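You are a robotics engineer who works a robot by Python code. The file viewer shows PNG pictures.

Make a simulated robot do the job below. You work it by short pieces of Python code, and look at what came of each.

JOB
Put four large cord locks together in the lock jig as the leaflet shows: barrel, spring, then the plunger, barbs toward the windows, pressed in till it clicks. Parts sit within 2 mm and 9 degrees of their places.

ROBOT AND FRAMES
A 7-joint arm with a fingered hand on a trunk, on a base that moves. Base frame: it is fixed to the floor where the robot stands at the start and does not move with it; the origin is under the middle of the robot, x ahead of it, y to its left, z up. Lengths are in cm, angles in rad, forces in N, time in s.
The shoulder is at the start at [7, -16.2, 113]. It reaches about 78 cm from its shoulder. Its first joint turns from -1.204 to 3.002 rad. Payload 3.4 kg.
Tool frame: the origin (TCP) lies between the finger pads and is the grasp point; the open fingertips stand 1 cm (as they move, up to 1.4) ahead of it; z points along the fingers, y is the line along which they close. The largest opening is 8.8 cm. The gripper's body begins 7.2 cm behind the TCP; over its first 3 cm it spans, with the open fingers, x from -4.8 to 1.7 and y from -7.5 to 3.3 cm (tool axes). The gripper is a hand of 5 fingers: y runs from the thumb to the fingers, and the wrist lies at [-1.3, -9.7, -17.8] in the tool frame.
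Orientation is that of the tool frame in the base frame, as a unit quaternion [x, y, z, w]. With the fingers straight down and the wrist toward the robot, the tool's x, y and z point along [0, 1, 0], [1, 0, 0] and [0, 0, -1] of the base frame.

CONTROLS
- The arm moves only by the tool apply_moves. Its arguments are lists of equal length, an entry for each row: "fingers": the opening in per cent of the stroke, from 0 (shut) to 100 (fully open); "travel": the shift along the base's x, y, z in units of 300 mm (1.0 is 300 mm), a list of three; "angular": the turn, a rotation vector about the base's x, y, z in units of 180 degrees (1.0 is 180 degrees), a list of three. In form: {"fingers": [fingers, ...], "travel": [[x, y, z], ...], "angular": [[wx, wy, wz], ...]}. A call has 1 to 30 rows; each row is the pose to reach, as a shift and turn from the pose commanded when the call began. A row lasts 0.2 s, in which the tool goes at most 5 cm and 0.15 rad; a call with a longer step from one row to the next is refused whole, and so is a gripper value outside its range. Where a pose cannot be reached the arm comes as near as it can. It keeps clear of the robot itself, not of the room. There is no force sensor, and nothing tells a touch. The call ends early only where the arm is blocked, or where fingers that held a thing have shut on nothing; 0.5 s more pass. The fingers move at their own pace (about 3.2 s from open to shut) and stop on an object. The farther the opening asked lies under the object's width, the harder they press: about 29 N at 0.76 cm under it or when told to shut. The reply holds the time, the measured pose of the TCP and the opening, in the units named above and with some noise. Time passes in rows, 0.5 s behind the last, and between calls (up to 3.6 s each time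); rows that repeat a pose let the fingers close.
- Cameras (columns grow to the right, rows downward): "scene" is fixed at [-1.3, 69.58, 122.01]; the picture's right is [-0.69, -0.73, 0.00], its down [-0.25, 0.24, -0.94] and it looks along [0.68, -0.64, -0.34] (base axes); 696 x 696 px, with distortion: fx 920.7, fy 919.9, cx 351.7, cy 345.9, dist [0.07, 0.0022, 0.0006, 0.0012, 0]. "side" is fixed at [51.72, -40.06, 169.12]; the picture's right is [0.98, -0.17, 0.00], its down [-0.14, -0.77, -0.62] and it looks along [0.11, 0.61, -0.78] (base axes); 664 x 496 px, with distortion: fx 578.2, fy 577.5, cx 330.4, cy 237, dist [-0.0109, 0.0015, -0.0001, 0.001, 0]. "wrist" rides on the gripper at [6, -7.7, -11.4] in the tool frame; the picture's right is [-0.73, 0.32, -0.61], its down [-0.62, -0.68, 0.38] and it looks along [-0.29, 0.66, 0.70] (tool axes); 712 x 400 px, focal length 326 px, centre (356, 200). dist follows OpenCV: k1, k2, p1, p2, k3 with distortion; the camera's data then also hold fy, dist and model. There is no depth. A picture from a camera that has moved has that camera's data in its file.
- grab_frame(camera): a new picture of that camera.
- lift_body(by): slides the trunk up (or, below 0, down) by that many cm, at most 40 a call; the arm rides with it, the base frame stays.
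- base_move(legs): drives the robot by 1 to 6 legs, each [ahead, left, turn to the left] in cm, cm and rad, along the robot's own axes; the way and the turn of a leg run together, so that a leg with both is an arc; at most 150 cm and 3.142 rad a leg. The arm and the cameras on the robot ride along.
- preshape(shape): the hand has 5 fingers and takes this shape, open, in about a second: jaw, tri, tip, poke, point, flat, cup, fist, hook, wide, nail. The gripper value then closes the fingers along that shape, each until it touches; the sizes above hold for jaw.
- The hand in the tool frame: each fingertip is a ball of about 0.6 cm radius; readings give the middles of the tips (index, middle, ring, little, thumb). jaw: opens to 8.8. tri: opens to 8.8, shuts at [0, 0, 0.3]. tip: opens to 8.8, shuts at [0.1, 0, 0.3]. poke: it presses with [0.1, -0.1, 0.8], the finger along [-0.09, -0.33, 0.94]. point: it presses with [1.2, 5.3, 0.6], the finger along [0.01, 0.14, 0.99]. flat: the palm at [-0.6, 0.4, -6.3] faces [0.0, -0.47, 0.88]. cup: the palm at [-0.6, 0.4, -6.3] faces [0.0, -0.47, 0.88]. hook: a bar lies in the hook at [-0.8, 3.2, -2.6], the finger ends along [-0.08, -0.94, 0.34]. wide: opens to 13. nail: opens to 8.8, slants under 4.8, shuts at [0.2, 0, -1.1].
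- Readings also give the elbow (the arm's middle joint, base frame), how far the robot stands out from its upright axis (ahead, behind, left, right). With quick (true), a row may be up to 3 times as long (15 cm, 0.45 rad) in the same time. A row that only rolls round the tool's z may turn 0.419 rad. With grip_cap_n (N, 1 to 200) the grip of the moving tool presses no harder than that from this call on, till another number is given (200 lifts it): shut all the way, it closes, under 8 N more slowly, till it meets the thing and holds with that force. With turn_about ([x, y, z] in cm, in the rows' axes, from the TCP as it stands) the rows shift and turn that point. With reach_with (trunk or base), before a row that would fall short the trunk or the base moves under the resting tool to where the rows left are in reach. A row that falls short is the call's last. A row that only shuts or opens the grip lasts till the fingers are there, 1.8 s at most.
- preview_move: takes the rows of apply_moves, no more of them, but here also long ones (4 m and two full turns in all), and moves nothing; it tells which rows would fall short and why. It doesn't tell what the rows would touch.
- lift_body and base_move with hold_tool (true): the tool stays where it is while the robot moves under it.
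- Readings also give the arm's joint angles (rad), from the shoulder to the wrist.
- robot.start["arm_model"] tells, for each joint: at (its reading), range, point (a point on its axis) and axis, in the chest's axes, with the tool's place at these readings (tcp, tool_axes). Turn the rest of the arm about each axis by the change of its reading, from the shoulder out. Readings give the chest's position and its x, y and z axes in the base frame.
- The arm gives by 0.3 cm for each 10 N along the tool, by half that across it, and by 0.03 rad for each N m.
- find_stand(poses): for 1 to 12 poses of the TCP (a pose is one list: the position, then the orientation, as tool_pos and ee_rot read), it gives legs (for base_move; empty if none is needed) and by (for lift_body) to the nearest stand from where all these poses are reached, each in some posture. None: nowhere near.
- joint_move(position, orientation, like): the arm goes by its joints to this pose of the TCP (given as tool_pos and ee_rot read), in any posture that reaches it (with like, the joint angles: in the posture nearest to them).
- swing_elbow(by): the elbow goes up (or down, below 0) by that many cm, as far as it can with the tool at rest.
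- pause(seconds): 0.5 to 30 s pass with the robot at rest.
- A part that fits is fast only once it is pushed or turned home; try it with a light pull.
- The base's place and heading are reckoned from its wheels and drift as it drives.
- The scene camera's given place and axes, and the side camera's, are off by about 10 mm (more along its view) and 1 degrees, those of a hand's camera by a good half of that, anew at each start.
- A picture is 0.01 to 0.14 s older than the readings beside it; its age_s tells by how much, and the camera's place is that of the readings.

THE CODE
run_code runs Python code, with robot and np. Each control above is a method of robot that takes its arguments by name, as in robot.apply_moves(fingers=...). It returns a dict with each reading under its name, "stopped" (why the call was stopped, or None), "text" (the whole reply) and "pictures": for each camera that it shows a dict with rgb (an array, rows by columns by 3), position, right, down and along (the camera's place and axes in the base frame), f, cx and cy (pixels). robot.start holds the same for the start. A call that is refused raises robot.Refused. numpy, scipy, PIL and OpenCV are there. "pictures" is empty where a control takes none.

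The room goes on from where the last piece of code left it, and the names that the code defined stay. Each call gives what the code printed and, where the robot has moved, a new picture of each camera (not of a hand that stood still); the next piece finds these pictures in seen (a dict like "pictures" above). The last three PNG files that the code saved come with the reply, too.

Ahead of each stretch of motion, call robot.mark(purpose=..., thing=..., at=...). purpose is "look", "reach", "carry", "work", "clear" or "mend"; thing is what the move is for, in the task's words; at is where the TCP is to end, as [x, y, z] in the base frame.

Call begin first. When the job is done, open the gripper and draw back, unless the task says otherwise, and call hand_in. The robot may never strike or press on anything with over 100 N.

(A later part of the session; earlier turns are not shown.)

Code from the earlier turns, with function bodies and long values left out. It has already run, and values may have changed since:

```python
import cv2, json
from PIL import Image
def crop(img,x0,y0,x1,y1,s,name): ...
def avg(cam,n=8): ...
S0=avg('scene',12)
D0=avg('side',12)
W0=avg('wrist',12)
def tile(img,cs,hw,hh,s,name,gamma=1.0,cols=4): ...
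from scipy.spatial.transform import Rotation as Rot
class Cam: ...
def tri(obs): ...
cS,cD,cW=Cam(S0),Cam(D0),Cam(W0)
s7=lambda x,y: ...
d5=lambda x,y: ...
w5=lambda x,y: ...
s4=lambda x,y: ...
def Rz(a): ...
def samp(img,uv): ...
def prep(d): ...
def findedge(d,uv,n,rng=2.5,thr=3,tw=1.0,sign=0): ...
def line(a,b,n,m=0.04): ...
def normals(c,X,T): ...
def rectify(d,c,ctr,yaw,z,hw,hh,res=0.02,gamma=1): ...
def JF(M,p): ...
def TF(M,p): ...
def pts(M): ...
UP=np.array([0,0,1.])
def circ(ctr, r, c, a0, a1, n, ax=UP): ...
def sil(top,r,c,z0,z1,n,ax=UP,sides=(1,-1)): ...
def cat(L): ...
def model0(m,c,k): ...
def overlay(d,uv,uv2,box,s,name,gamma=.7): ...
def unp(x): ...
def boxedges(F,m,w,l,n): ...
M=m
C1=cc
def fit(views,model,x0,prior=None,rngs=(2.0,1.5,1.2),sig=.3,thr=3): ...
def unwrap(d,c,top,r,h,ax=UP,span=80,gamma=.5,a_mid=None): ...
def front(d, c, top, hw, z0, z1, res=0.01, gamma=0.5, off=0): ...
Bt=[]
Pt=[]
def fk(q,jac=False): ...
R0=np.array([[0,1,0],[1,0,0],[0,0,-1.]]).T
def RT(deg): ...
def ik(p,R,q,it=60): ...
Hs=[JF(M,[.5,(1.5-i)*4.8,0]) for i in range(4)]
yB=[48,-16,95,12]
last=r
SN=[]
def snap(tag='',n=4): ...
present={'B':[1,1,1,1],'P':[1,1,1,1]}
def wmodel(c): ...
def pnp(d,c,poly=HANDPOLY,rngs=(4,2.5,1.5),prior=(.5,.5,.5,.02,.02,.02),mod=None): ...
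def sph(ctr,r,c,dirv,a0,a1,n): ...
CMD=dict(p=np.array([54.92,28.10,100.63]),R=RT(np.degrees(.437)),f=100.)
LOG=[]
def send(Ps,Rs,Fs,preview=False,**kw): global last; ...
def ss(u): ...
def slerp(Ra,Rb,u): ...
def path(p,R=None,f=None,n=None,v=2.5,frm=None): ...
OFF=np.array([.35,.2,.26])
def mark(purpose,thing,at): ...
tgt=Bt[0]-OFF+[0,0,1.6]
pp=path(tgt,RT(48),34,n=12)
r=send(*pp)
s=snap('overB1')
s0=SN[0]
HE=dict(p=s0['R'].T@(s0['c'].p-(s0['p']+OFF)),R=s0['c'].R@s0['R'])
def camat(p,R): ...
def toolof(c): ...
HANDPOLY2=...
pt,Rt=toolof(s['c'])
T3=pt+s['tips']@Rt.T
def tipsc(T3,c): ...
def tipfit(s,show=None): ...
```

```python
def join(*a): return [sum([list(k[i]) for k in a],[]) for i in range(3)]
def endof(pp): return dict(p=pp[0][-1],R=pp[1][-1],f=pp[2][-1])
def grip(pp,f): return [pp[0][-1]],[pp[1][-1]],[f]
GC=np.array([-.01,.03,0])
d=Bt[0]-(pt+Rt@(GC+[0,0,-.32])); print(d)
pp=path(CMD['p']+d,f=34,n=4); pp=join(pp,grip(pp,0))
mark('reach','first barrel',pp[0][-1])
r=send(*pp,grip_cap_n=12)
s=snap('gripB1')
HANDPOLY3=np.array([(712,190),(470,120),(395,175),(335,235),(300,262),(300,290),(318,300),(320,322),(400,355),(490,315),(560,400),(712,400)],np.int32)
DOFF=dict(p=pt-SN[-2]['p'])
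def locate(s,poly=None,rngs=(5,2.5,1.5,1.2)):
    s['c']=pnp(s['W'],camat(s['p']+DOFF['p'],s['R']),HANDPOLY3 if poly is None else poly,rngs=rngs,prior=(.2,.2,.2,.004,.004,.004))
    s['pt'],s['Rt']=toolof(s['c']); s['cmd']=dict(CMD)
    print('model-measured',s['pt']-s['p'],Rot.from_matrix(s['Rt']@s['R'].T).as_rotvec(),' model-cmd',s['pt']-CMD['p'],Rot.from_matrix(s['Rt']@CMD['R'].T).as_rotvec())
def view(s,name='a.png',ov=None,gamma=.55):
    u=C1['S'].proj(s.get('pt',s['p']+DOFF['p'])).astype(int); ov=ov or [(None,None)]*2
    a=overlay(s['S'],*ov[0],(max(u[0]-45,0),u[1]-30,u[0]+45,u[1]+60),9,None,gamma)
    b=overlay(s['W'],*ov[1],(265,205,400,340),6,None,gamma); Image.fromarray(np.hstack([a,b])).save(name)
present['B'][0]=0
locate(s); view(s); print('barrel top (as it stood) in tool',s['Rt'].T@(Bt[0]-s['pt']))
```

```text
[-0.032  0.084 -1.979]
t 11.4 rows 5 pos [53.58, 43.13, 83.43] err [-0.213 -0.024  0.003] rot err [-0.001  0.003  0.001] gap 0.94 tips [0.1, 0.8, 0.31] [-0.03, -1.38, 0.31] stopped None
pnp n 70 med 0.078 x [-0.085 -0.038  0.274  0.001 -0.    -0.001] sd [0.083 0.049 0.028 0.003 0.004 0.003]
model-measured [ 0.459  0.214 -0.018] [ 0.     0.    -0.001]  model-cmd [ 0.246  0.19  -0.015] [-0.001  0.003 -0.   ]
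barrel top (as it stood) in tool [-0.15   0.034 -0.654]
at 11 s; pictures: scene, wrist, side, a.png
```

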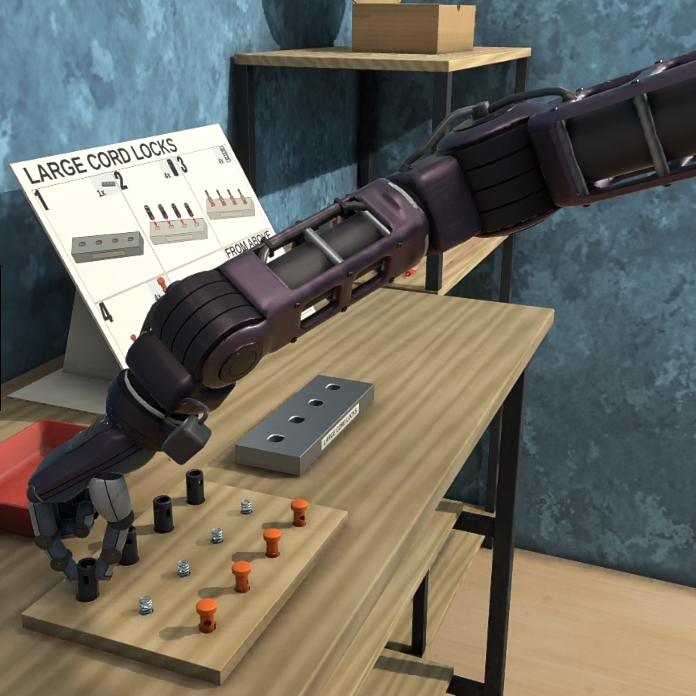

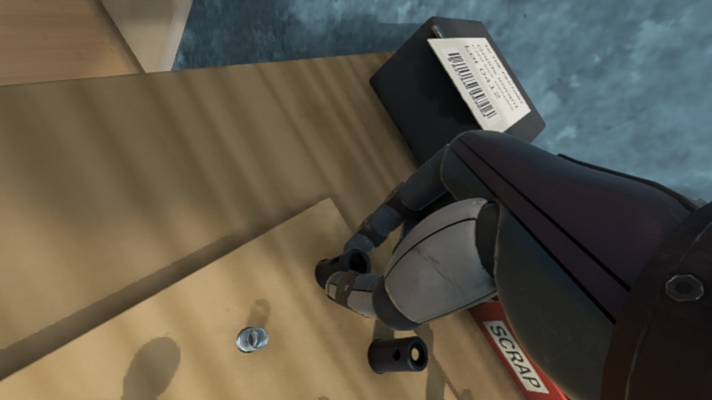

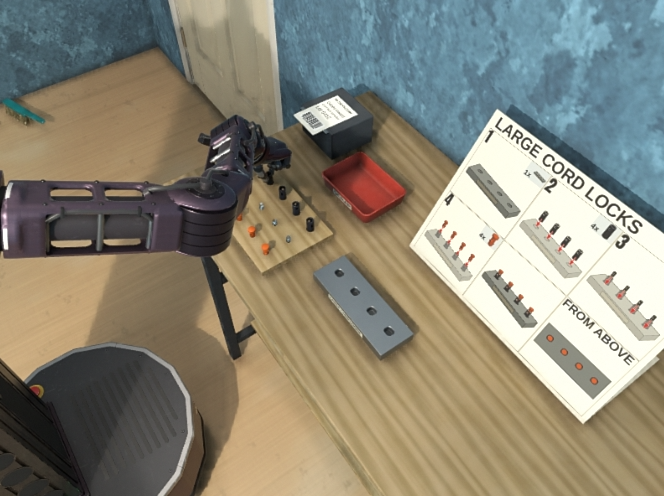

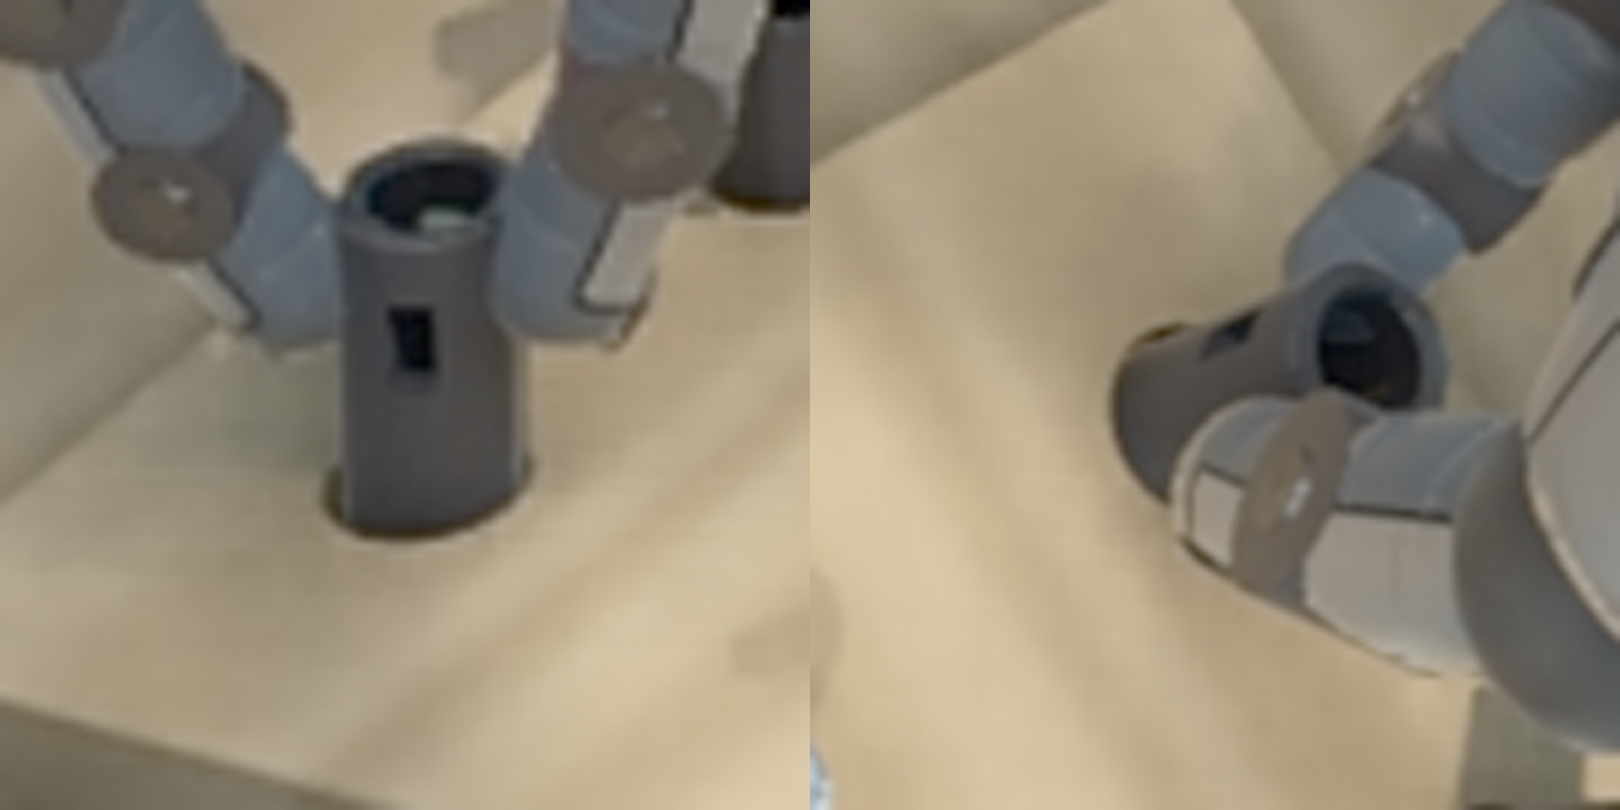

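```python
def checkfix(s):
    def mt(x,c,k):
        m=dict(M); m['tx']+=x[0]; m['ty']+=x[1]; m['ta']+=x[2]; m['jx']+=x[3]; m['jy']+=x[4]; m['ja']+=x[5]
        return cat(list(boxedges(JF,m,3.5,10,40).values())+list(boxedges(TF,m,8,11,40).values()))
    x,sd,E=fit([(s['S'],C1['S'],'S'),(s['D'],C1['D'],'D')],mt,np.zeros(6),[1,1,.1]*2); print('tray shift',x[:3],'jig shift',x[3:]); return x
checkfix(SN[-2]); checkfix(s)
print(s['r']['text'])
overlay(s['W'],*s['W']['pnp'],(0,150,480,400),3,'a.png')
df=np.clip(128+2*(s['S']['f32']-SN[-2]['S']['f32']),0,255).astype(np.uint8); crop(df,0,350,400,696,3,'b.png')
for k in SN:
    q=np.array(k['r']['joint angles']); p,R=fk(q); A=np.array(k['r']['chest axes']).T
    print(k['tag'],A@p+k['r']['chest position'],k['p'],k['c0'].p-k['R']@[6.05,-7.7,-11.4],toolof(k['c'])[0])
```

```text
tray shift [-0.005 -0.002  0.   ] jig shift [0.029 0.015 0.001]
tray shift [-0.007 -0.002  0.001] jig shift [0.029 0.017 0.001]
t: 11.4
tool_pos: [53.58, 43.13, 83.43]
ee_rot: [0.358, 0.934, -0.001, -0.001]
finger_gap: 0.94
shape: tip
fingertips: [[0.1, 0.8, 0.31], [-0.78, -0.34, -4.39], [-2.18, -0.6, -5.1], [-2.93, -0.59, -5.56], [-0.03, -1.38, 0.31]]
joint angles: [1.218, 0.382, -1.7, 1.358, 0.763, -0.789, 0.932]
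elbow: [43.25, 10.79, 110.17]
joints allow a turn about the tool's z of: [1.571, -0.349]
trunk travel left (down, up): [-69.6, 24.4]
robot x, y, heading: [0.88, 19.35, 0.437]
stands out: [62.2, 26.1, 26.1, 32.0]
chest position: [1.04, 18.81, 120.88]
chest axes: [[0.906, 0.4233, -0.0012], [-0.4233, 0.906, 0.0011], [0.0015, -0.0005, 1.0]]
first [ 54.788  28.3   100.643] [ 54.93  28.08 100.64] [ 54.864  28.045 100.555] [ 55.28  28.28 100.9 ]
overB1 [53.523 42.99  85.538] [53.83 43.08 85.51] [53.797 42.99  85.473] [54.178 43.169 85.725]
gripB1 [53.456 43.135 83.573] [53.58 43.13 83.43] [53.607 43.16  83.513] [54.039 43.344 83.412]
at 11 s; pictures: a.png, b.png
```

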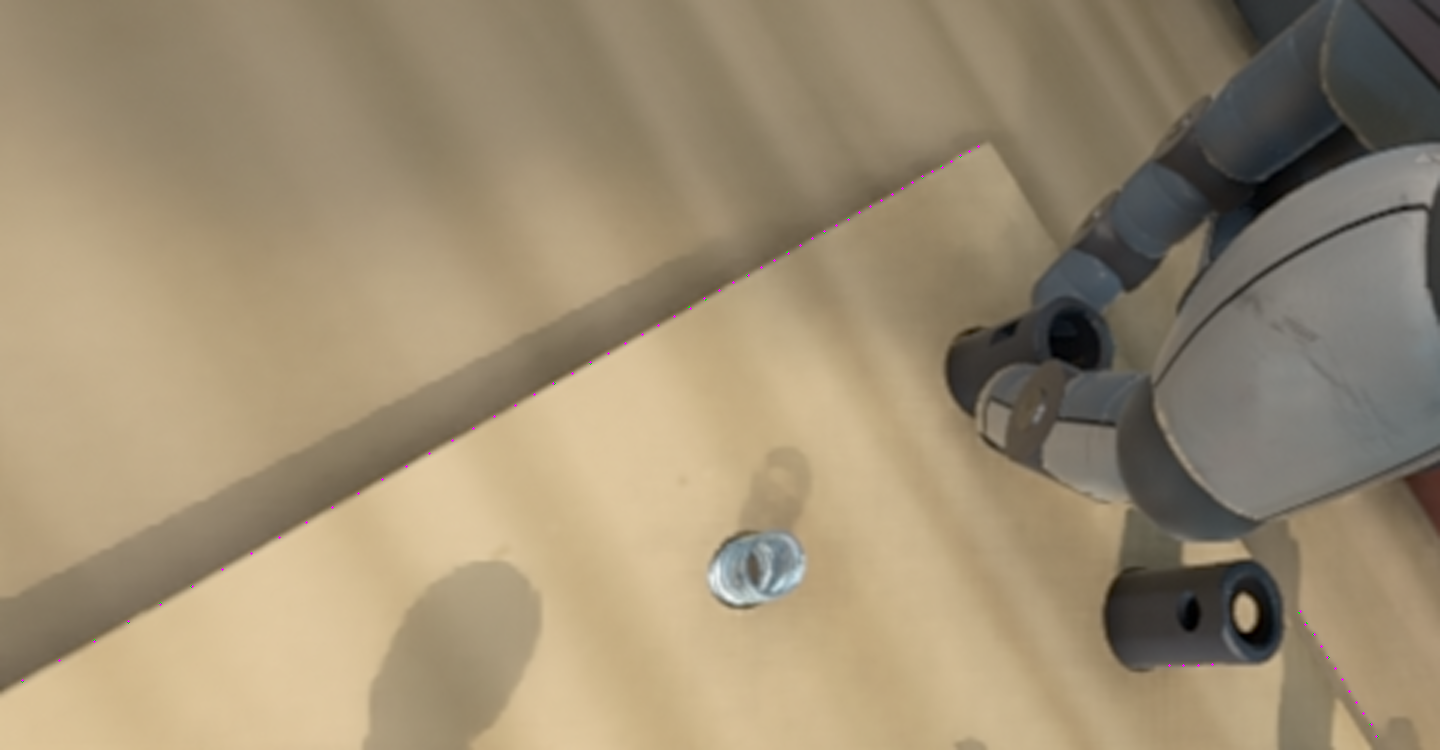

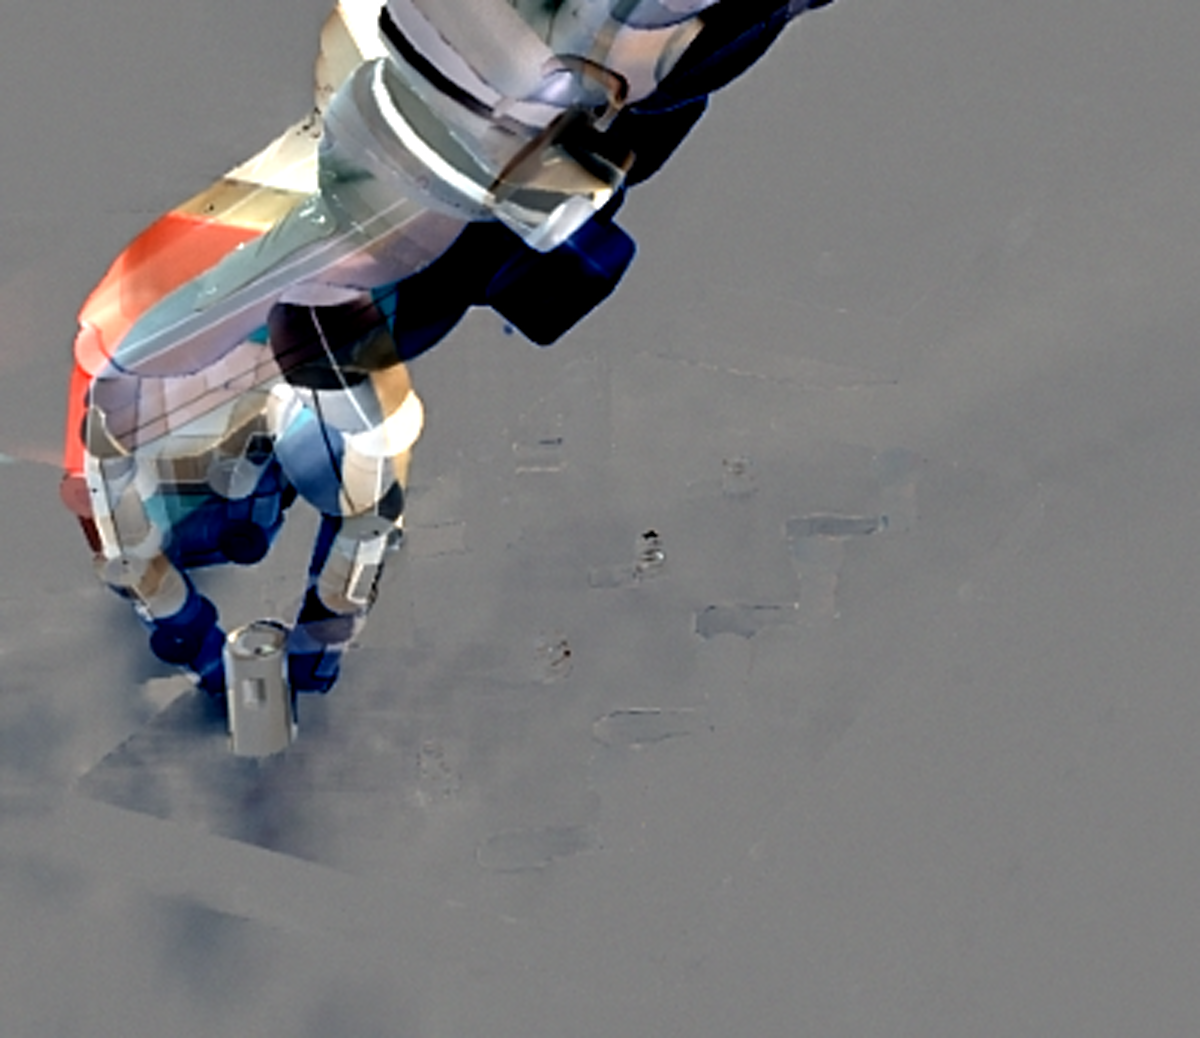

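```python
def track(da,db,box,guess):
    x0,y0,x1,y1=box; A=cv2.cvtColor(da['f32'].astype(np.float32),cv2.COLOR_RGB2GRAY); B=cv2.cvtColor(db['f32'].astype(np.float32),cv2.COLOR_RGB2GRAY)
    W=np.array([[1,0,x0+guess[0]],[0,1,y0+guess[1]]],np.float32)
    cc,W=cv2.findTransformECC(A[y0:y1,x0:x1],B,W,cv2.MOTION_TRANSLATION,(3,100,1e-6),None,1); return W[:,2]-[x0,y0],cc
a,b=SN[-2],SN[-1]
for box in [(98,445,128,480),(45,425,75,450),(110,375,150,410),(222,315,255,350)]:
    print(track(a['S'],b['S'],box,(2,25)))
for X in (a['c'].p*0+pt+Rt@[0,-1.5,-6],):
    print(C1['S'].proj(X),'pred cmd',C1['S'].proj(X+d)-C1['S'].proj(X),'pred pnp',C1['S'].proj(X+b['pt']-pt)-C1['S'].proj(X))
T3=s['pt']+s['tips']@s['Rt'].T
def tipsc(T3,c): return np.vstack([sph(T3[0],.55,c,-UP,-180,180,24)[0],sph(T3[1],.655,c,-UP,-180,180,24)[0]])
view(s,'a.png',[(C1['S'].proj(tipsc(T3,C1['S'])),C1['S'].proj(circ(Bt[0],.73,C1['S'],0,360,30)[0])),(s['c'].proj(tipsc(T3,s['c'])),s['c'].proj(circ(Bt[0],.73,C1['S'],0,360,30)[0]))])
```

```text
(array([-0.308, 27.829]), 0.8830054413457968)
(array([ 0.588, 27.565]), 0.9880165080075163)
Traceback (most recent call last):
  File "code19", line 8, in <module>
    print(track(a['S'],b['S'],box,(2,25)))
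          ~~~~~^^^^^^^^^^^^^^^^^^^^^^^^^^
  File "code19", line 5, in track
    cc,W=cv2.findTransformECC(A[y0:y1,x0:x1],B,W,cv2.MOTION_TRANSLATION,(3,100,1e-6),None,1); return W[:,2]-[x0,y0],cc
         ~~~~~~~~~~~~~~~~~~~~^^^^^^^^^^^^^^^^^^^^^^^^^^^^^^^^^^^^^^^^^^^^^^^^^^^^^^^^^^^^^^^
cv2.error: OpenCV(4.12.0) /io/opencv/modules/video/src/ecc.cpp:589: error: (-7:Iterations do not converge) The algorithm stopped before its convergence. The correlation is going to be minimized. Images may be uncorrelated or non-overlapped in function 'findTransformECC'
at 11 s; pictures: none, as the robot has not moved
```

```python
for X in (pt+Rt@[1.5,1.5,-8],):
    print(C1['S'].proj(X),'pred cmd',C1['S'].proj(X+d)-C1['S'].proj(X),'pred pnp',C1['S'].proj(X+b['pt']-pt)-C1['S'].proj(X))
T3=s['pt']+s['tips']@s['Rt'].T
def tipsc(T3,c): return np.vstack([sph(T3[0],.55,c,-UP,-180,180,24)[0],sph(T3[1],.655,c,-UP,-180,180,24)[0]])
view(s,'a.png',[(C1['S'].proj(tipsc(T3,C1['S'])),C1['S'].proj(circ(Bt[0],.73,C1['S'],0,360,30)[0])),(s['c'].proj(tipsc(T3,s['c'])),s['c'].proj(circ(Bt[0],.73,C1['S'],0,360,30)[0]))])
```

```text
[ 45.681 451.542] pred cmd [ 1.842 26.867] pred pnp [ 1.782 32.257]
at 11 s; pictures: a.png
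```

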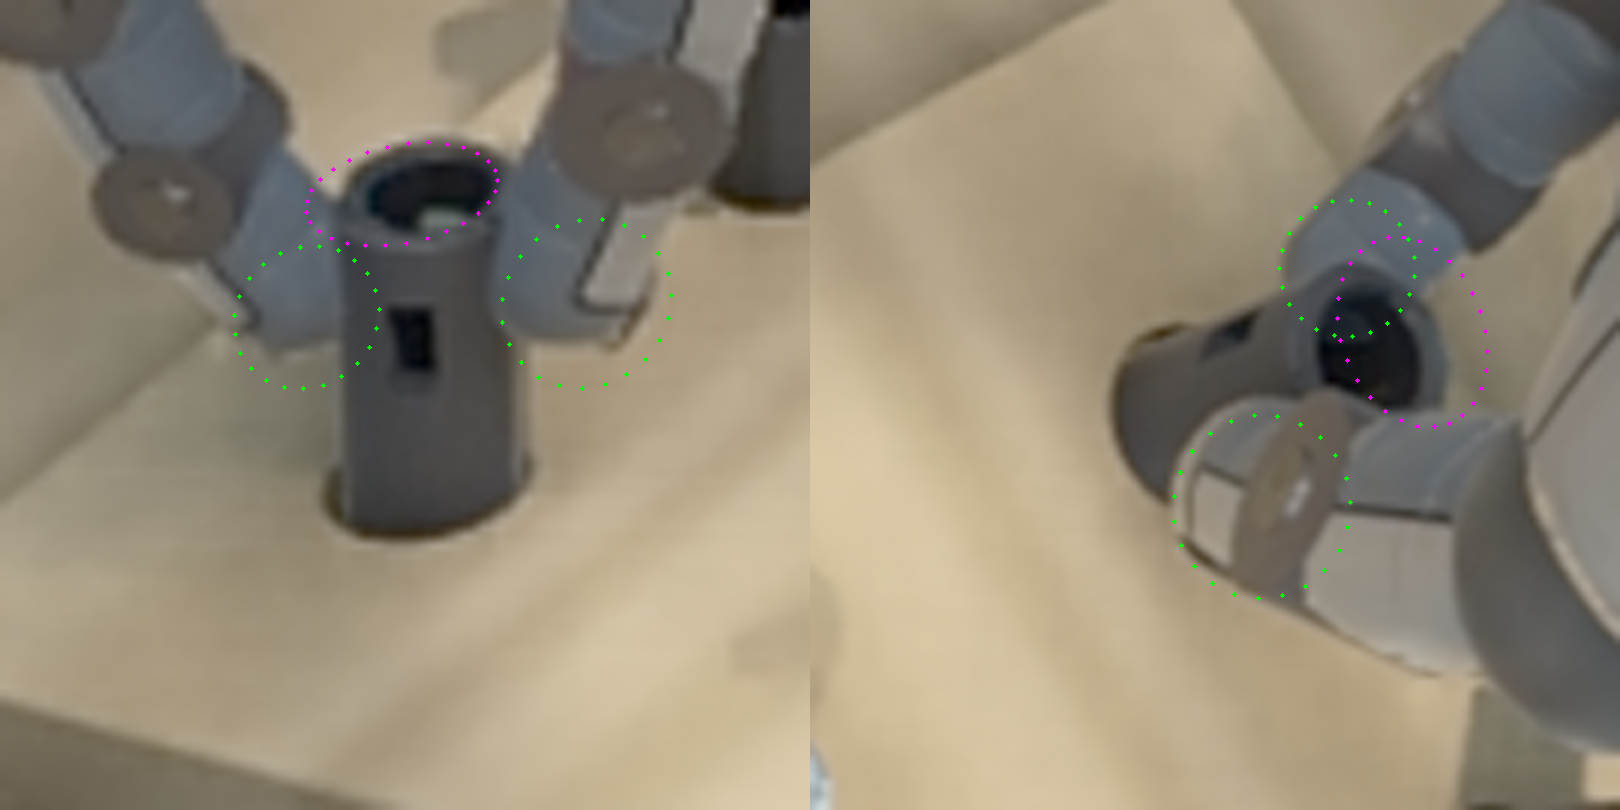

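```python
DOFF=dict(p=pt-LOG[0][0]['p'],R=Rt@LOG[0][0]['R'].T); print(DOFF['p'],Rot.from_matrix(DOFF['R']).as_rotvec())
y=CMD['R'][:,1]; p=CMD['p']
Ps=[p+.12*y+[0,0,.03],p+.2*y+[0,0,.15],p+.2*y+[0,0,.5],p+.2*y+[0,0,1.1],p+.2*y+[0,0,1.9],p+.2*y+[0,0,2.6]]
mark('carry','first barrel',Hs[0]-OFF+[0,0,2.2])
r=send(Ps,[CMD['R']]*6,[0]*6)
s=snap('liftB1'); view(s)
```

```text
[0.353 0.099 0.319] [-0.002  0.004 -0.   ]
t 13.2 rows 6 pos [53.87, 43.28, 86.18] err [-0.057 -0.022  0.153] rot err [-0.001  0.003  0.001] gap 0.83 tips [0.26, 0.81, 0.43] [0.36, -1.23, 0.2] stopped None
at 13 s; pictures: scene, wrist, side, a.png
```

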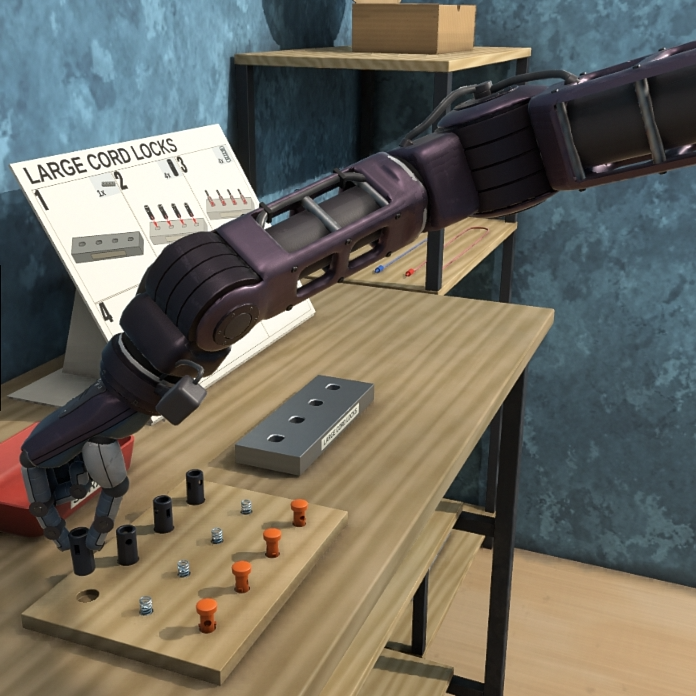

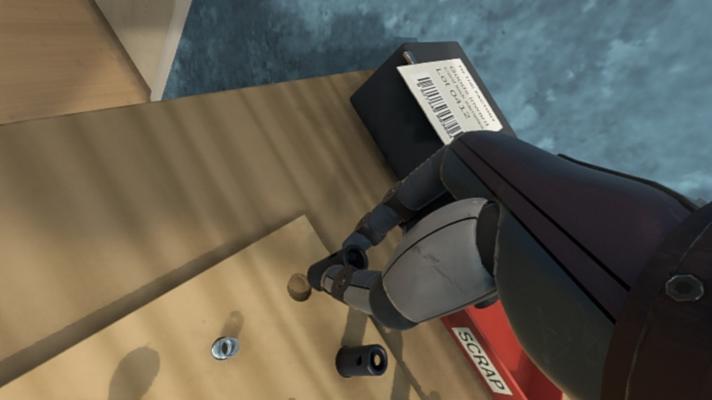

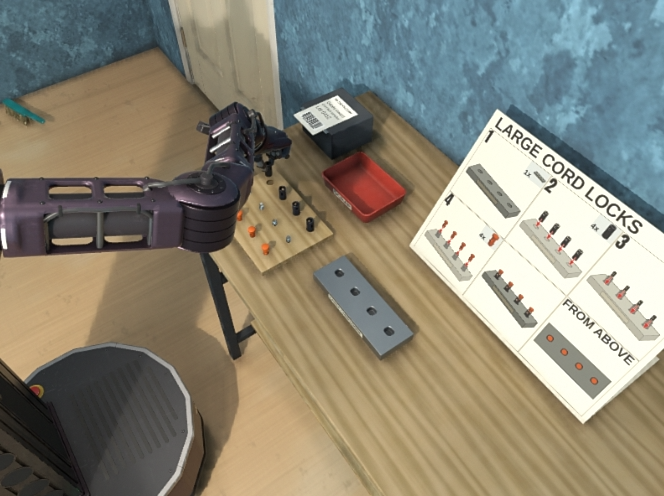

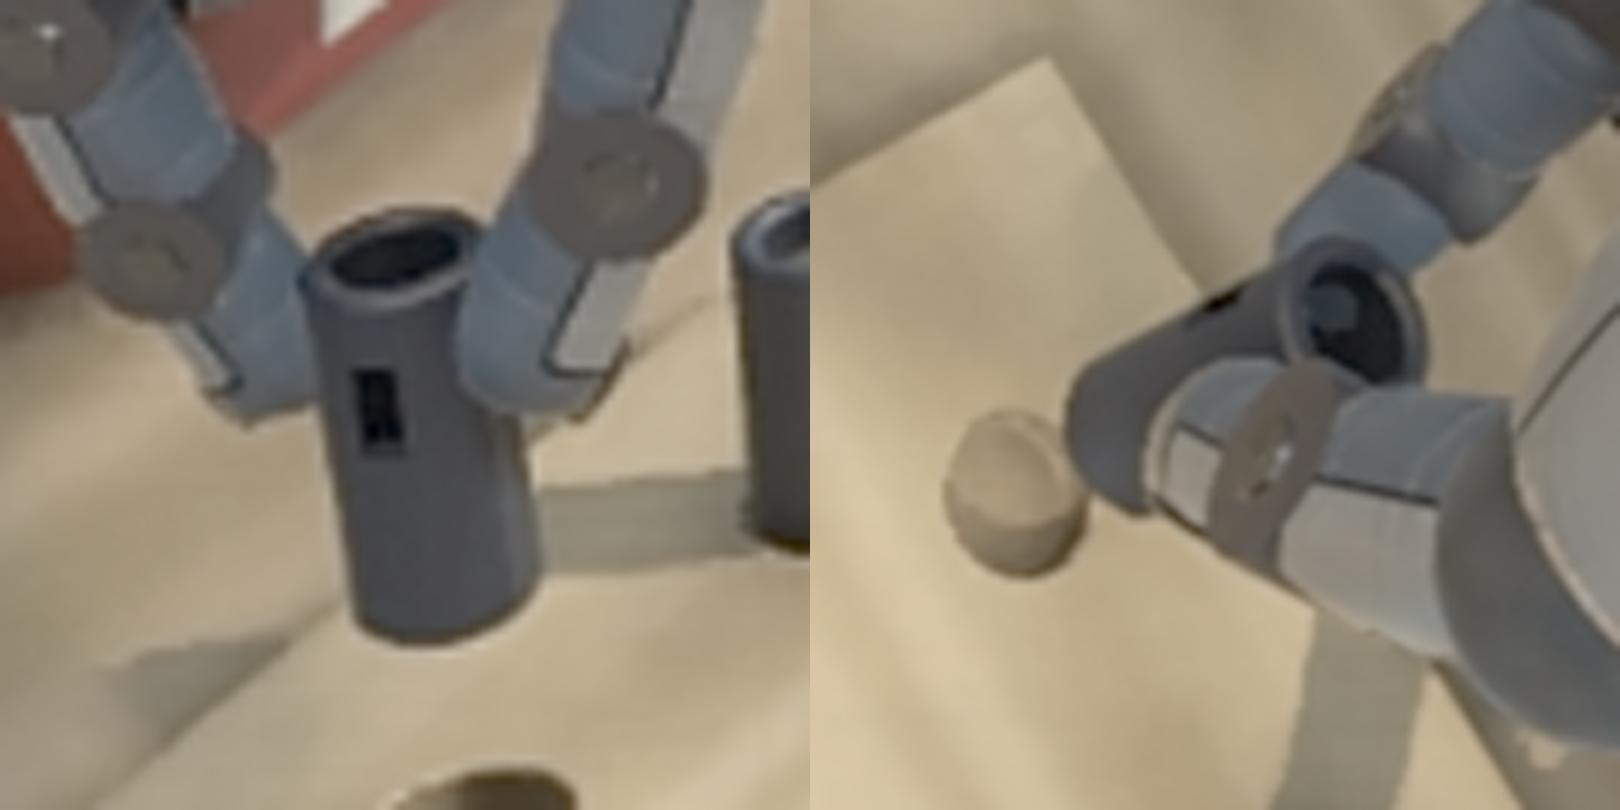

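```python
BR,BF,BL,BORE=.735,.65,3.3,.5
def bsec(a,dr=0):
    r=np.minimum(BR-dr,(BF-dr)/np.maximum(np.abs(np.cos(a)),1e-6)); return np.stack([r*np.cos(a),r*np.sin(a),0*a],-1)   # part frame: x = flat normal, z up, origin top
def rsec(r): return lambda a,dr=0: np.stack([(r-dr)*np.cos(a),(r-dr)*np.sin(a),0*a],-1)
def azim(top,R,c): v=R.T@(c.p-top); return np.arctan2(v[1],v[0])
def arc(sec,top,R,c,z,a0,a1,n,dr=0):
    a=azim(top,R,c)+np.radians(np.linspace(a0,a1,n)); X=sec(a,dr); T=sec(a+.02,dr)-sec(a-.02,dr)
    return top+(X-[0,0,z])@R.T,(T/np.linalg.norm(T,axis=1,keepdims=True))@R.T
def side(sec,top,R,c,sg,z0,z1,n):
    a=azim(top,R,c)+sg*np.pi/2; Q=sec(a+np.radians(np.arange(-40,41,1.))); v=R.T@(c.p-top); v=v[:2]; d=Q[:,:2]-v
    an=sg*(d[:,0]*(-v[1])-d[:,1]*(-v[0]))/(d@(-v)); q=Q[an.argmax()]
    return top+(q-np.linspace(z0,z1,n)[:,None]*UP)@R.T,np.tile(sg*R[:,2],(n,1))
def PR(tx,ty,yawdeg): return Rot.from_rotvec([tx,ty,0]).as_matrix()@Rz(np.radians(yawdeg))
def window(top,R,c,n=5):
    v=R.T@(c.p-top); sg=np.sign(v[1]); L=[]
    for sx in(1,-1): L.append((top+(np.array([sx*.155,sg*.718,0])-np.linspace(.72,1.1,n)[:,None]*UP)@R.T,np.tile(R[:,2],(n,1))))
    return cat(L)
JB=[None]*4   # barrels in the jig: top
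def wmodel(c):
    J=boxedges(JF,M,3.5,10,80); T=boxedges(TF,M,8,11,80); L=list(J.values())+list(T.values()); I=np.eye(3)
    for i in range(4):
        if present['P'][i]: L+=[circ(Pt[i]-[0,0,.03],.685,c,100,260,10)]
        else: L+=[circ(TF(M,[-5,7.5-5*i,0]),.54,c,-70,70,8)]
        R=Rz(np.radians(yB[i]))
        if present['B'][i]: L+=[side(bsec,Bt[i],R,c,1,1.4,2.4,4),side(bsec,Bt[i],R,c,-1,1.4,2.4,4),arc(bsec,Bt[i],R,c,.02,100,260,10,.015)]
        L+=[circ(TF(M,[5,7.5-5*i,0]),.82,c,-60,60,8)]
        if JB[i] is not None: R=Rz(M['ja']); L+=[side(bsec,JB[i],R,c,1,.2,1.6,6),side(bsec,JB[i],R,c,-1,.2,1.6,6)]
    return cat(L)
def locate(s,poly=None,rngs=(2.5,1.5,1.2),upd=False,show=None):
    s.setdefault('cmd',dict(CMD)); cm=s['cmd']
    s['c']=pnp(s['W'],camat(cm['p']+DOFF['p'],DOFF['R']@cm['R']),HANDPOLY3 if poly is None else poly,rngs=rngs,prior=(.12,.12,.12,.003,.003,.003))
    s['pt'],s['Rt']=toolof(s['c'])
    print('model-measured',s['pt']-s['p'],' model-cmd',s['pt']-cm['p'],Rot.from_matrix(s['Rt']@cm['R'].T).as_rotvec())
    if upd: DOFF.update(p=s['pt']-cm['p'],R=s['Rt']@cm['R'].T)
    if show: overlay(s['W'],*s['W']['pnp'],(0,100,560,400),2.5,show)
locate(s,show='b.png')
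def heldbarrel(s,x0=None,show='a.png',freeL=False,rngs=(3,2,1.5,1.2)):
    pt,Rt=s['pt'],s['Rt']; H=Rt@R0.T   # hand frame: x along pinch (to index), y = tool x, z up
    def pose(x): return pt+H@x[:3],H@PR(*x[3:6])
    def mb(x,c,k):
        t,R=pose(x); L=x[6]
        if k=='S': return cat([side(bsec,t,R,c,-1,1.5,L-.15,8),side(bsec,t,R,c,1,1.9,L-.15,7),arc(bsec,t,R,c,L,-60,60,9,.02),arc(bsec,t,R,c,.02,150,235,7,.015),window(t,R,c),arc(rsec(BORE),t,R,c,0,-80,40,7)])
        return cat([side(bsec,t,R,c,-1,1.2,L-.15,10),arc(bsec,t,R,c,L,-70,20,8,.02),arc(bsec,t,R,c,.02,150,260,10,.015),arc(rsec(BORE),t,R,c,0,-110,10,9)])
    x0=np.array([-.15,.2,.35,0,0,0,BL]) if x0 is None else np.array(x0,float)
    x,sd,E=fit([(s['S'],C1['S'],'S'),(s['W'],s['c'],'W')],mb,x0,[.4,.4,.4,.2,.2,8,.3 if freeL else .003],rngs=rngs,thr=2)
    print('barrel in hand',x,'sd',sd); view(s,show,[(c.proj(mb(x,c,k)[0]),e[0][e[2]]) for (c,k),e in zip(((C1['S'],'S'),(s['c'],'W')),E)])
    s['x']=x; return pose(x)
t,R=heldbarrel(s,[-.1,.2,.35,.12,.08,-4,3.3],freeL=True)
```

```text
pnp n 103 med 0.069 x [-0.149  0.05  -0.024 -0.005 -0.008 -0.   ] sd [0.064 0.041 0.021 0.002 0.003 0.001]
model-measured [0.378 0.145 0.161]  model-cmd [0.321 0.123 0.314] [ 0.002 -0.005 -0.001]
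barrel in hand [-0.065  0.195  0.433 -0.035  0.034 -6.844  3.643] sd [0.01  0.011 0.012 0.005 0.005 0.885 0.027]
at 13 s; pictures: b.png, a.png
```

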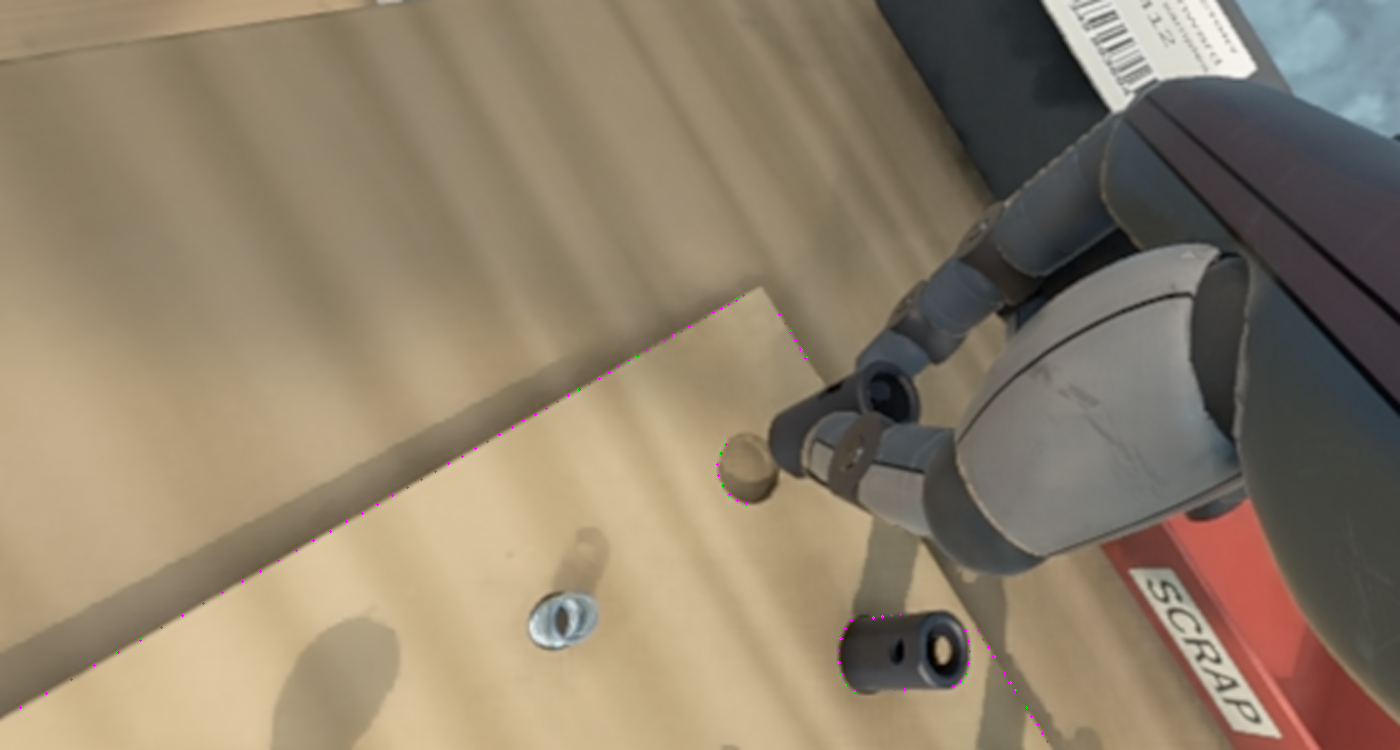

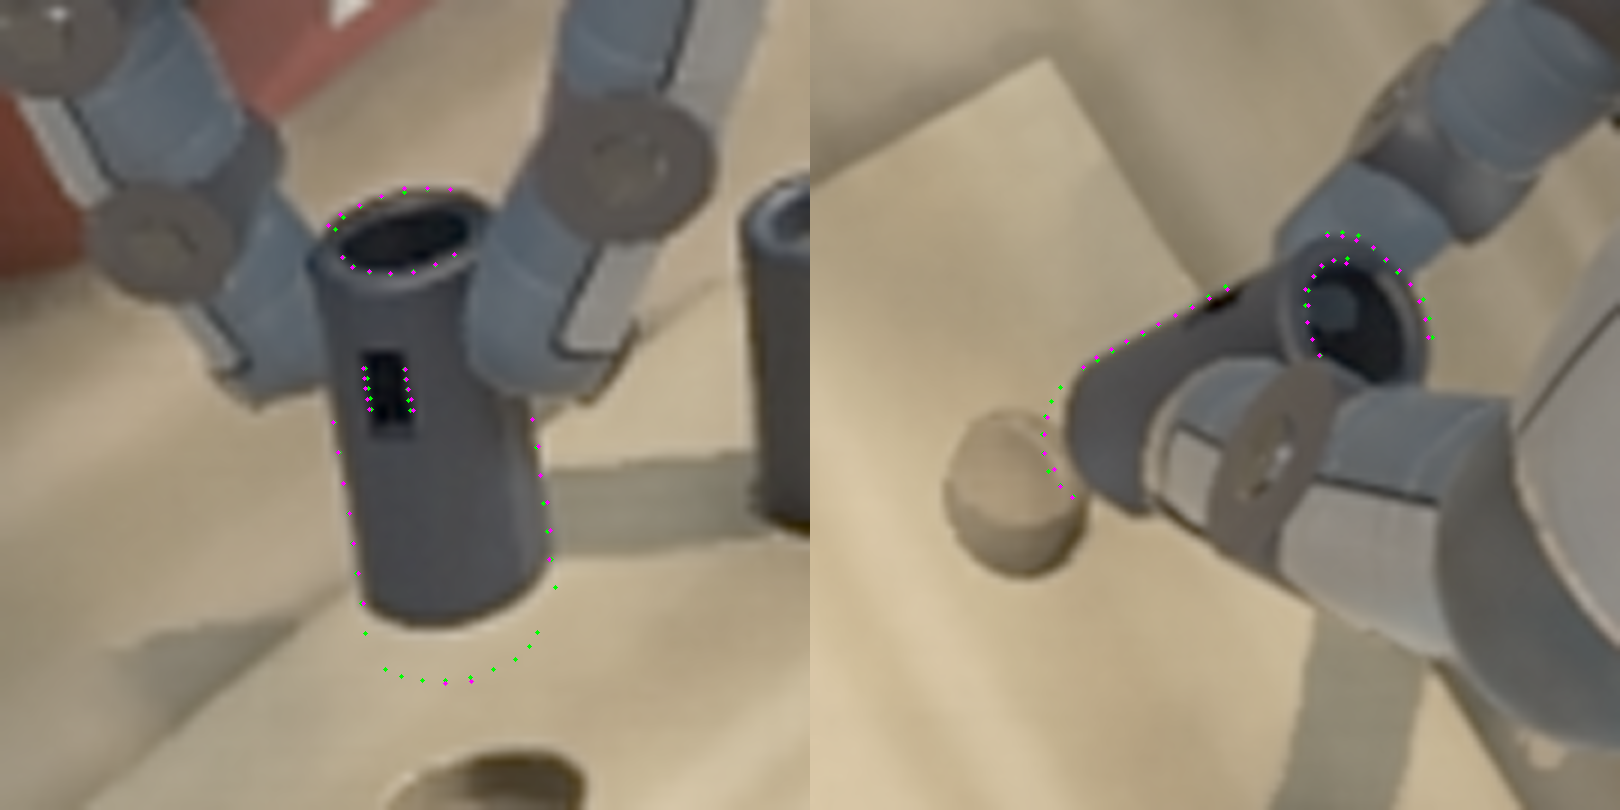

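```python
t,R=heldbarrel(s,[-.065,.17,.42,.05,.05,-6,3.2],freeL=True)
t,R=heldbarrel(s,s['x'],freeL=True)
```

```text
barrel in hand [-0.064  0.188  0.425 -0.017  0.049 -7.451  3.158] sd [0.011 0.012 0.014 0.005 0.005 0.933 0.021]
barrel in hand [-0.064  0.189  0.425 -0.017  0.049 -7.468  3.158] sd [0.011 0.012 0.014 0.005 0.005 0.935 0.021]
at 13 s; pictures: a.png
```

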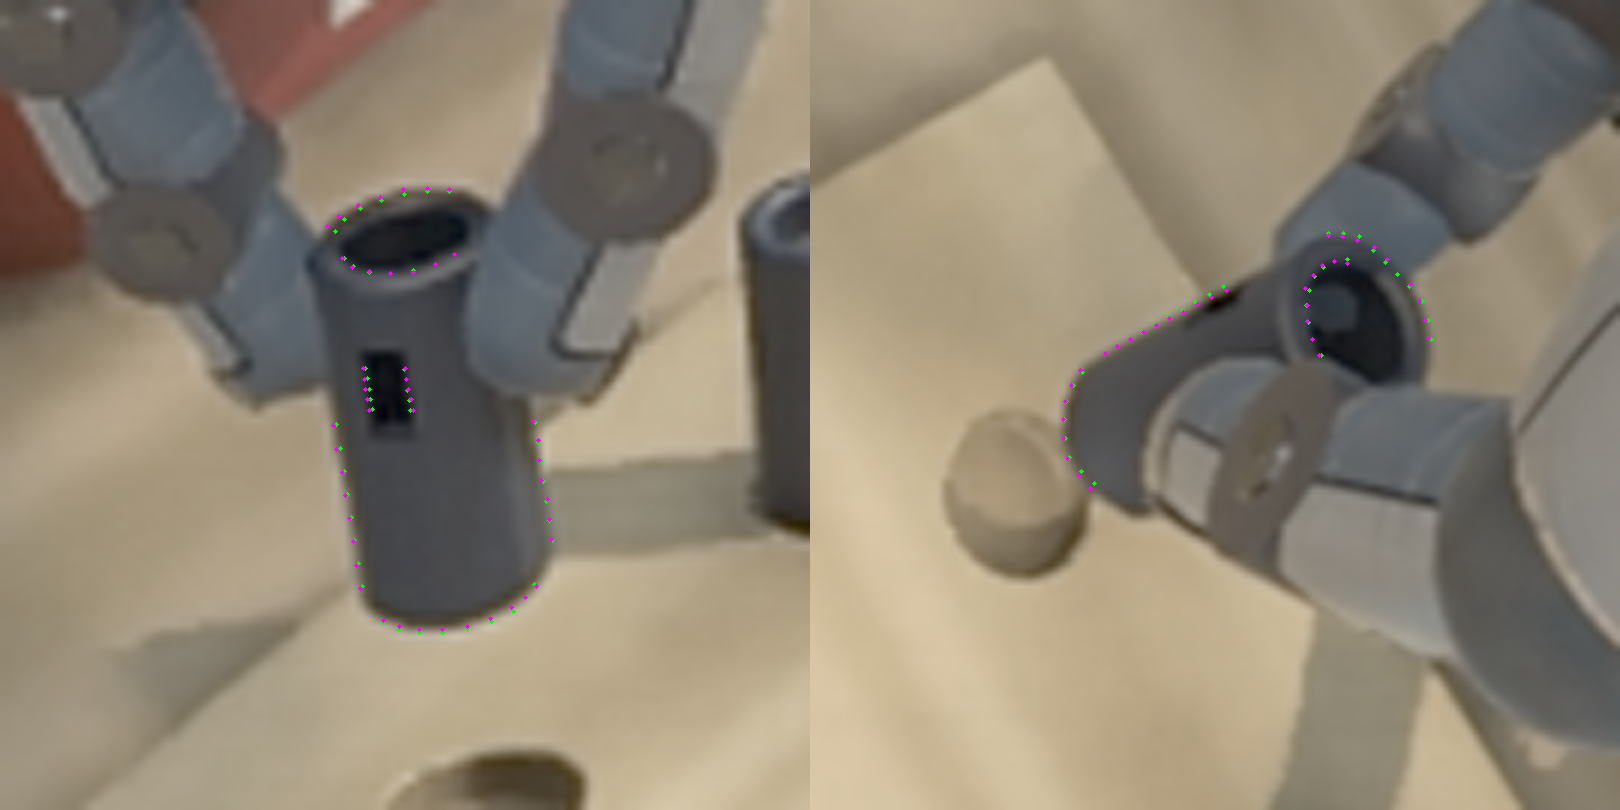

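```python
BL=3.18
def rrect(a,hx,hy,rc):
    n=np.stack([np.cos(a),np.sin(a)],-1); P=np.tanh(n*12)*[hx-rc,hy-rc]+rc*n
    return np.c_[P,0*a],np.c_[-n[:,1],n[:,0],0*a]
def pocket(x,i,c,span=100,n=25):
    ctr=JF(M,[x[0],x[1]+(1.5-i)*x[2],0]); R=Rz(M['ja']); a=azim(JF(M,[.5,(1.5-i)*4.8,0]),R,c)+np.radians(np.linspace(-span,span,n)); P,T=rrect(a,x[3],x[4],x[5]); return ctr+P@R.T,T@R.T
vis={'S':[0,1,2,3],'D':[0,1,2,3],'W0':[1,2,3],'W1':[1]}
def mpk(x,c,k): return cat([pocket(x,i,c,80) for i in vis[k]])
PK,sd,E=fit([(S0,C1['S'],'S'),(D0,C1['D'],'D'),(W0,C1['W'],'W0'),(SN[0]['W'],SN[0]['c'],'W1')],mpk,[.5,0,4.8,.82,.9,.45],[.3]*6); print(PK,sd)
Hs=[JF(M,[.5,(1.5-i)*4.8,0]) for i in range(4)]
def transit(p,R,zmax,f=None,n=None,frm=None,u0=.12,u1=.92,up=.3,dn=.3,v=2.3):
    a=frm or CMD; f=a['f'] if f is None else f; p=np.array(p,float); ang=Rot.from_matrix(R@a['R'].T).magnitude()
    n=n or int(np.ceil(max(np.linalg.norm((p-a['p'])[:2])/v,ang/.09,5)/(u1-u0))); Ps=[];Rs=[]
    for u in np.arange(1,n+1)/n:
        w=ss((u-u0)/(u1-u0)); q=a['p']+(p-a['p'])*w; q[2]=a['p'][2]+(zmax-a['p'][2])*ss(u/up)+(p[2]-zmax)*ss((u-1+dn)/dn); Ps.append(q); Rs.append(slerp(a['R'],R,w))
    return Ps,Rs,[f]*n
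def cmdfor(s,t,R,t2,R2):
    # command that takes a held part from pose (t,R) to (t2,R2), model frame
    dR=R2@R.T; pt2=t2+dR@(s['pt']-t); return s['cmd']['p']+pt2-s['pt'],dR@s['cmd']['R']
p2,R2=cmdfor(s,t,R,Hs[0]+[0,0,BL+.6],Rz(M['ja']))
pp=transit(p2,R2,88.4); print(np.array(pp[0])); print(send(*pp,preview=True)['text'])
```

```text
[ 0.421 -0.051  4.792  0.73   0.837  0.613] [0.008 0.005 0.005 0.013 0.009 0.03 ]
[[53.927 43.302 86.327]
 [53.935 43.281 87.017]
 [54.203 42.584 87.785]
 [54.798 41.031 88.319]
 [55.653 38.8   88.4  ]
 [56.699 36.071 88.4  ]
 [57.868 33.02  88.4  ]
 [59.091 29.827 88.4  ]
 [60.301 26.67  88.4  ]
 [61.429 23.726 88.4  ]
 [62.407 21.175 88.297]
 [63.166 19.194 87.625]
 [63.638 17.962 86.657]
 [63.764 17.635 85.787]
 [63.764 17.635 85.41 ]]
every row is in reach
fingertips at the last pose, as now bent (base frame): [[64.2, 18.3, 85.1], [63.7, 16.8, 90.3], [64.3, 15.4, 90.9], [64.8, 14.6, 91.3], [62.4, 17.4, 85.2]]
at 13 s; pictures: scene, wrist, side
```

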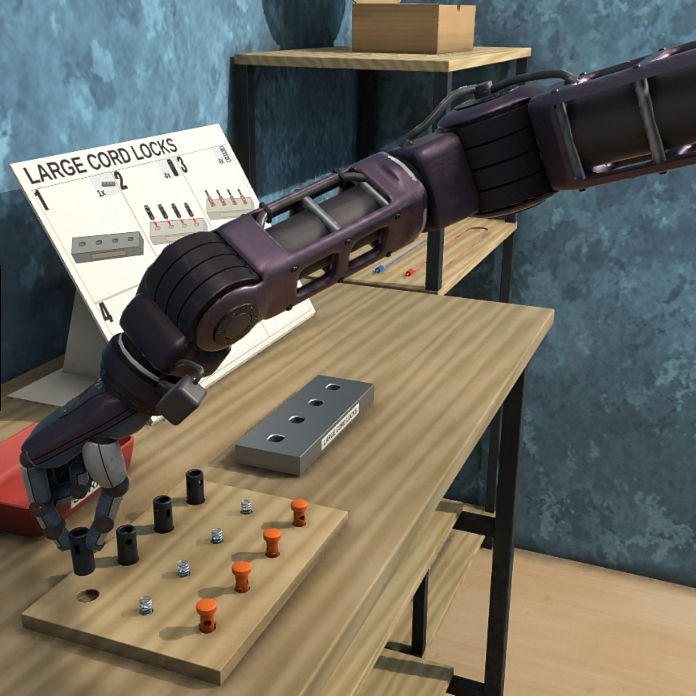

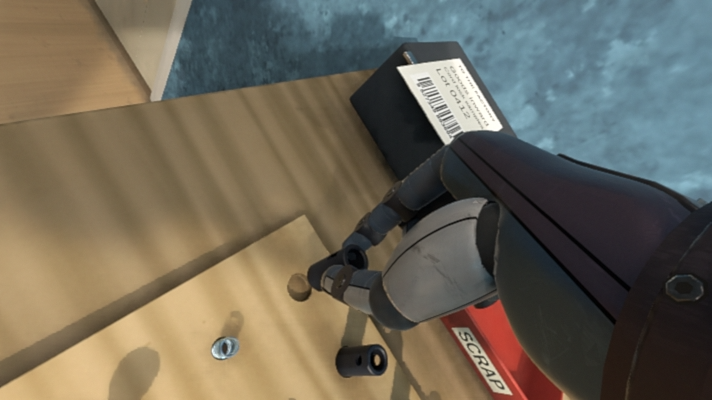

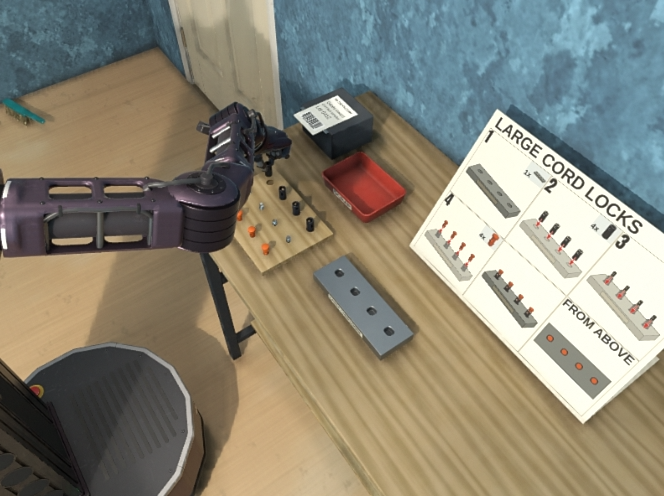

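```python
xprev=s['x']
r=send(*pp)
s=snap('overH1'); locate(s,show='b.png',rngs=(4,2.5,1.5,1.2))
t,R=heldbarrel(s,np.r_[xprev[:6],BL])
def inJ(p): return Rz(-M['ja'])@(p-JF(M,[0,0,0]))
print('top',inJ(t),'bottom',inJ(t-BL*R[:,2]),'rot',np.degrees(Rot.from_matrix(Rz(-M['ja'])@R).as_rotvec()))
```

```text
t 16.6 rows 15 pos [63.62, 17.72, 85.44] err [-0.144  0.085  0.03 ] rot err [-0.     0.003 -0.002] gap 0.89 tips [0.26, 0.81, 0.43] [0.08, -1.34, 0.18] stopped None
pnp n 222 med 0.096 x [-0.231  0.131 -0.031 -0.006 -0.003 -0.001] sd [0.014 0.014 0.007 0.001 0.001 0.   ]
model-measured [0.353 0.068 0.164]  model-cmd [0.209 0.153 0.194] [ 0.002 -0.001  0.002]
barrel in hand [-0.187  0.08   0.477 -0.017  0.032  1.747  3.179] sd [0.011 0.009 0.011 0.004 0.005 0.951 0.003]
top [0.302 7.148 3.705] bottom [0.346 7.165 0.526] rot [ 0.253 -0.817  9.366]
at 17 s; pictures: scene, wrist, side, b.png, a.png
```

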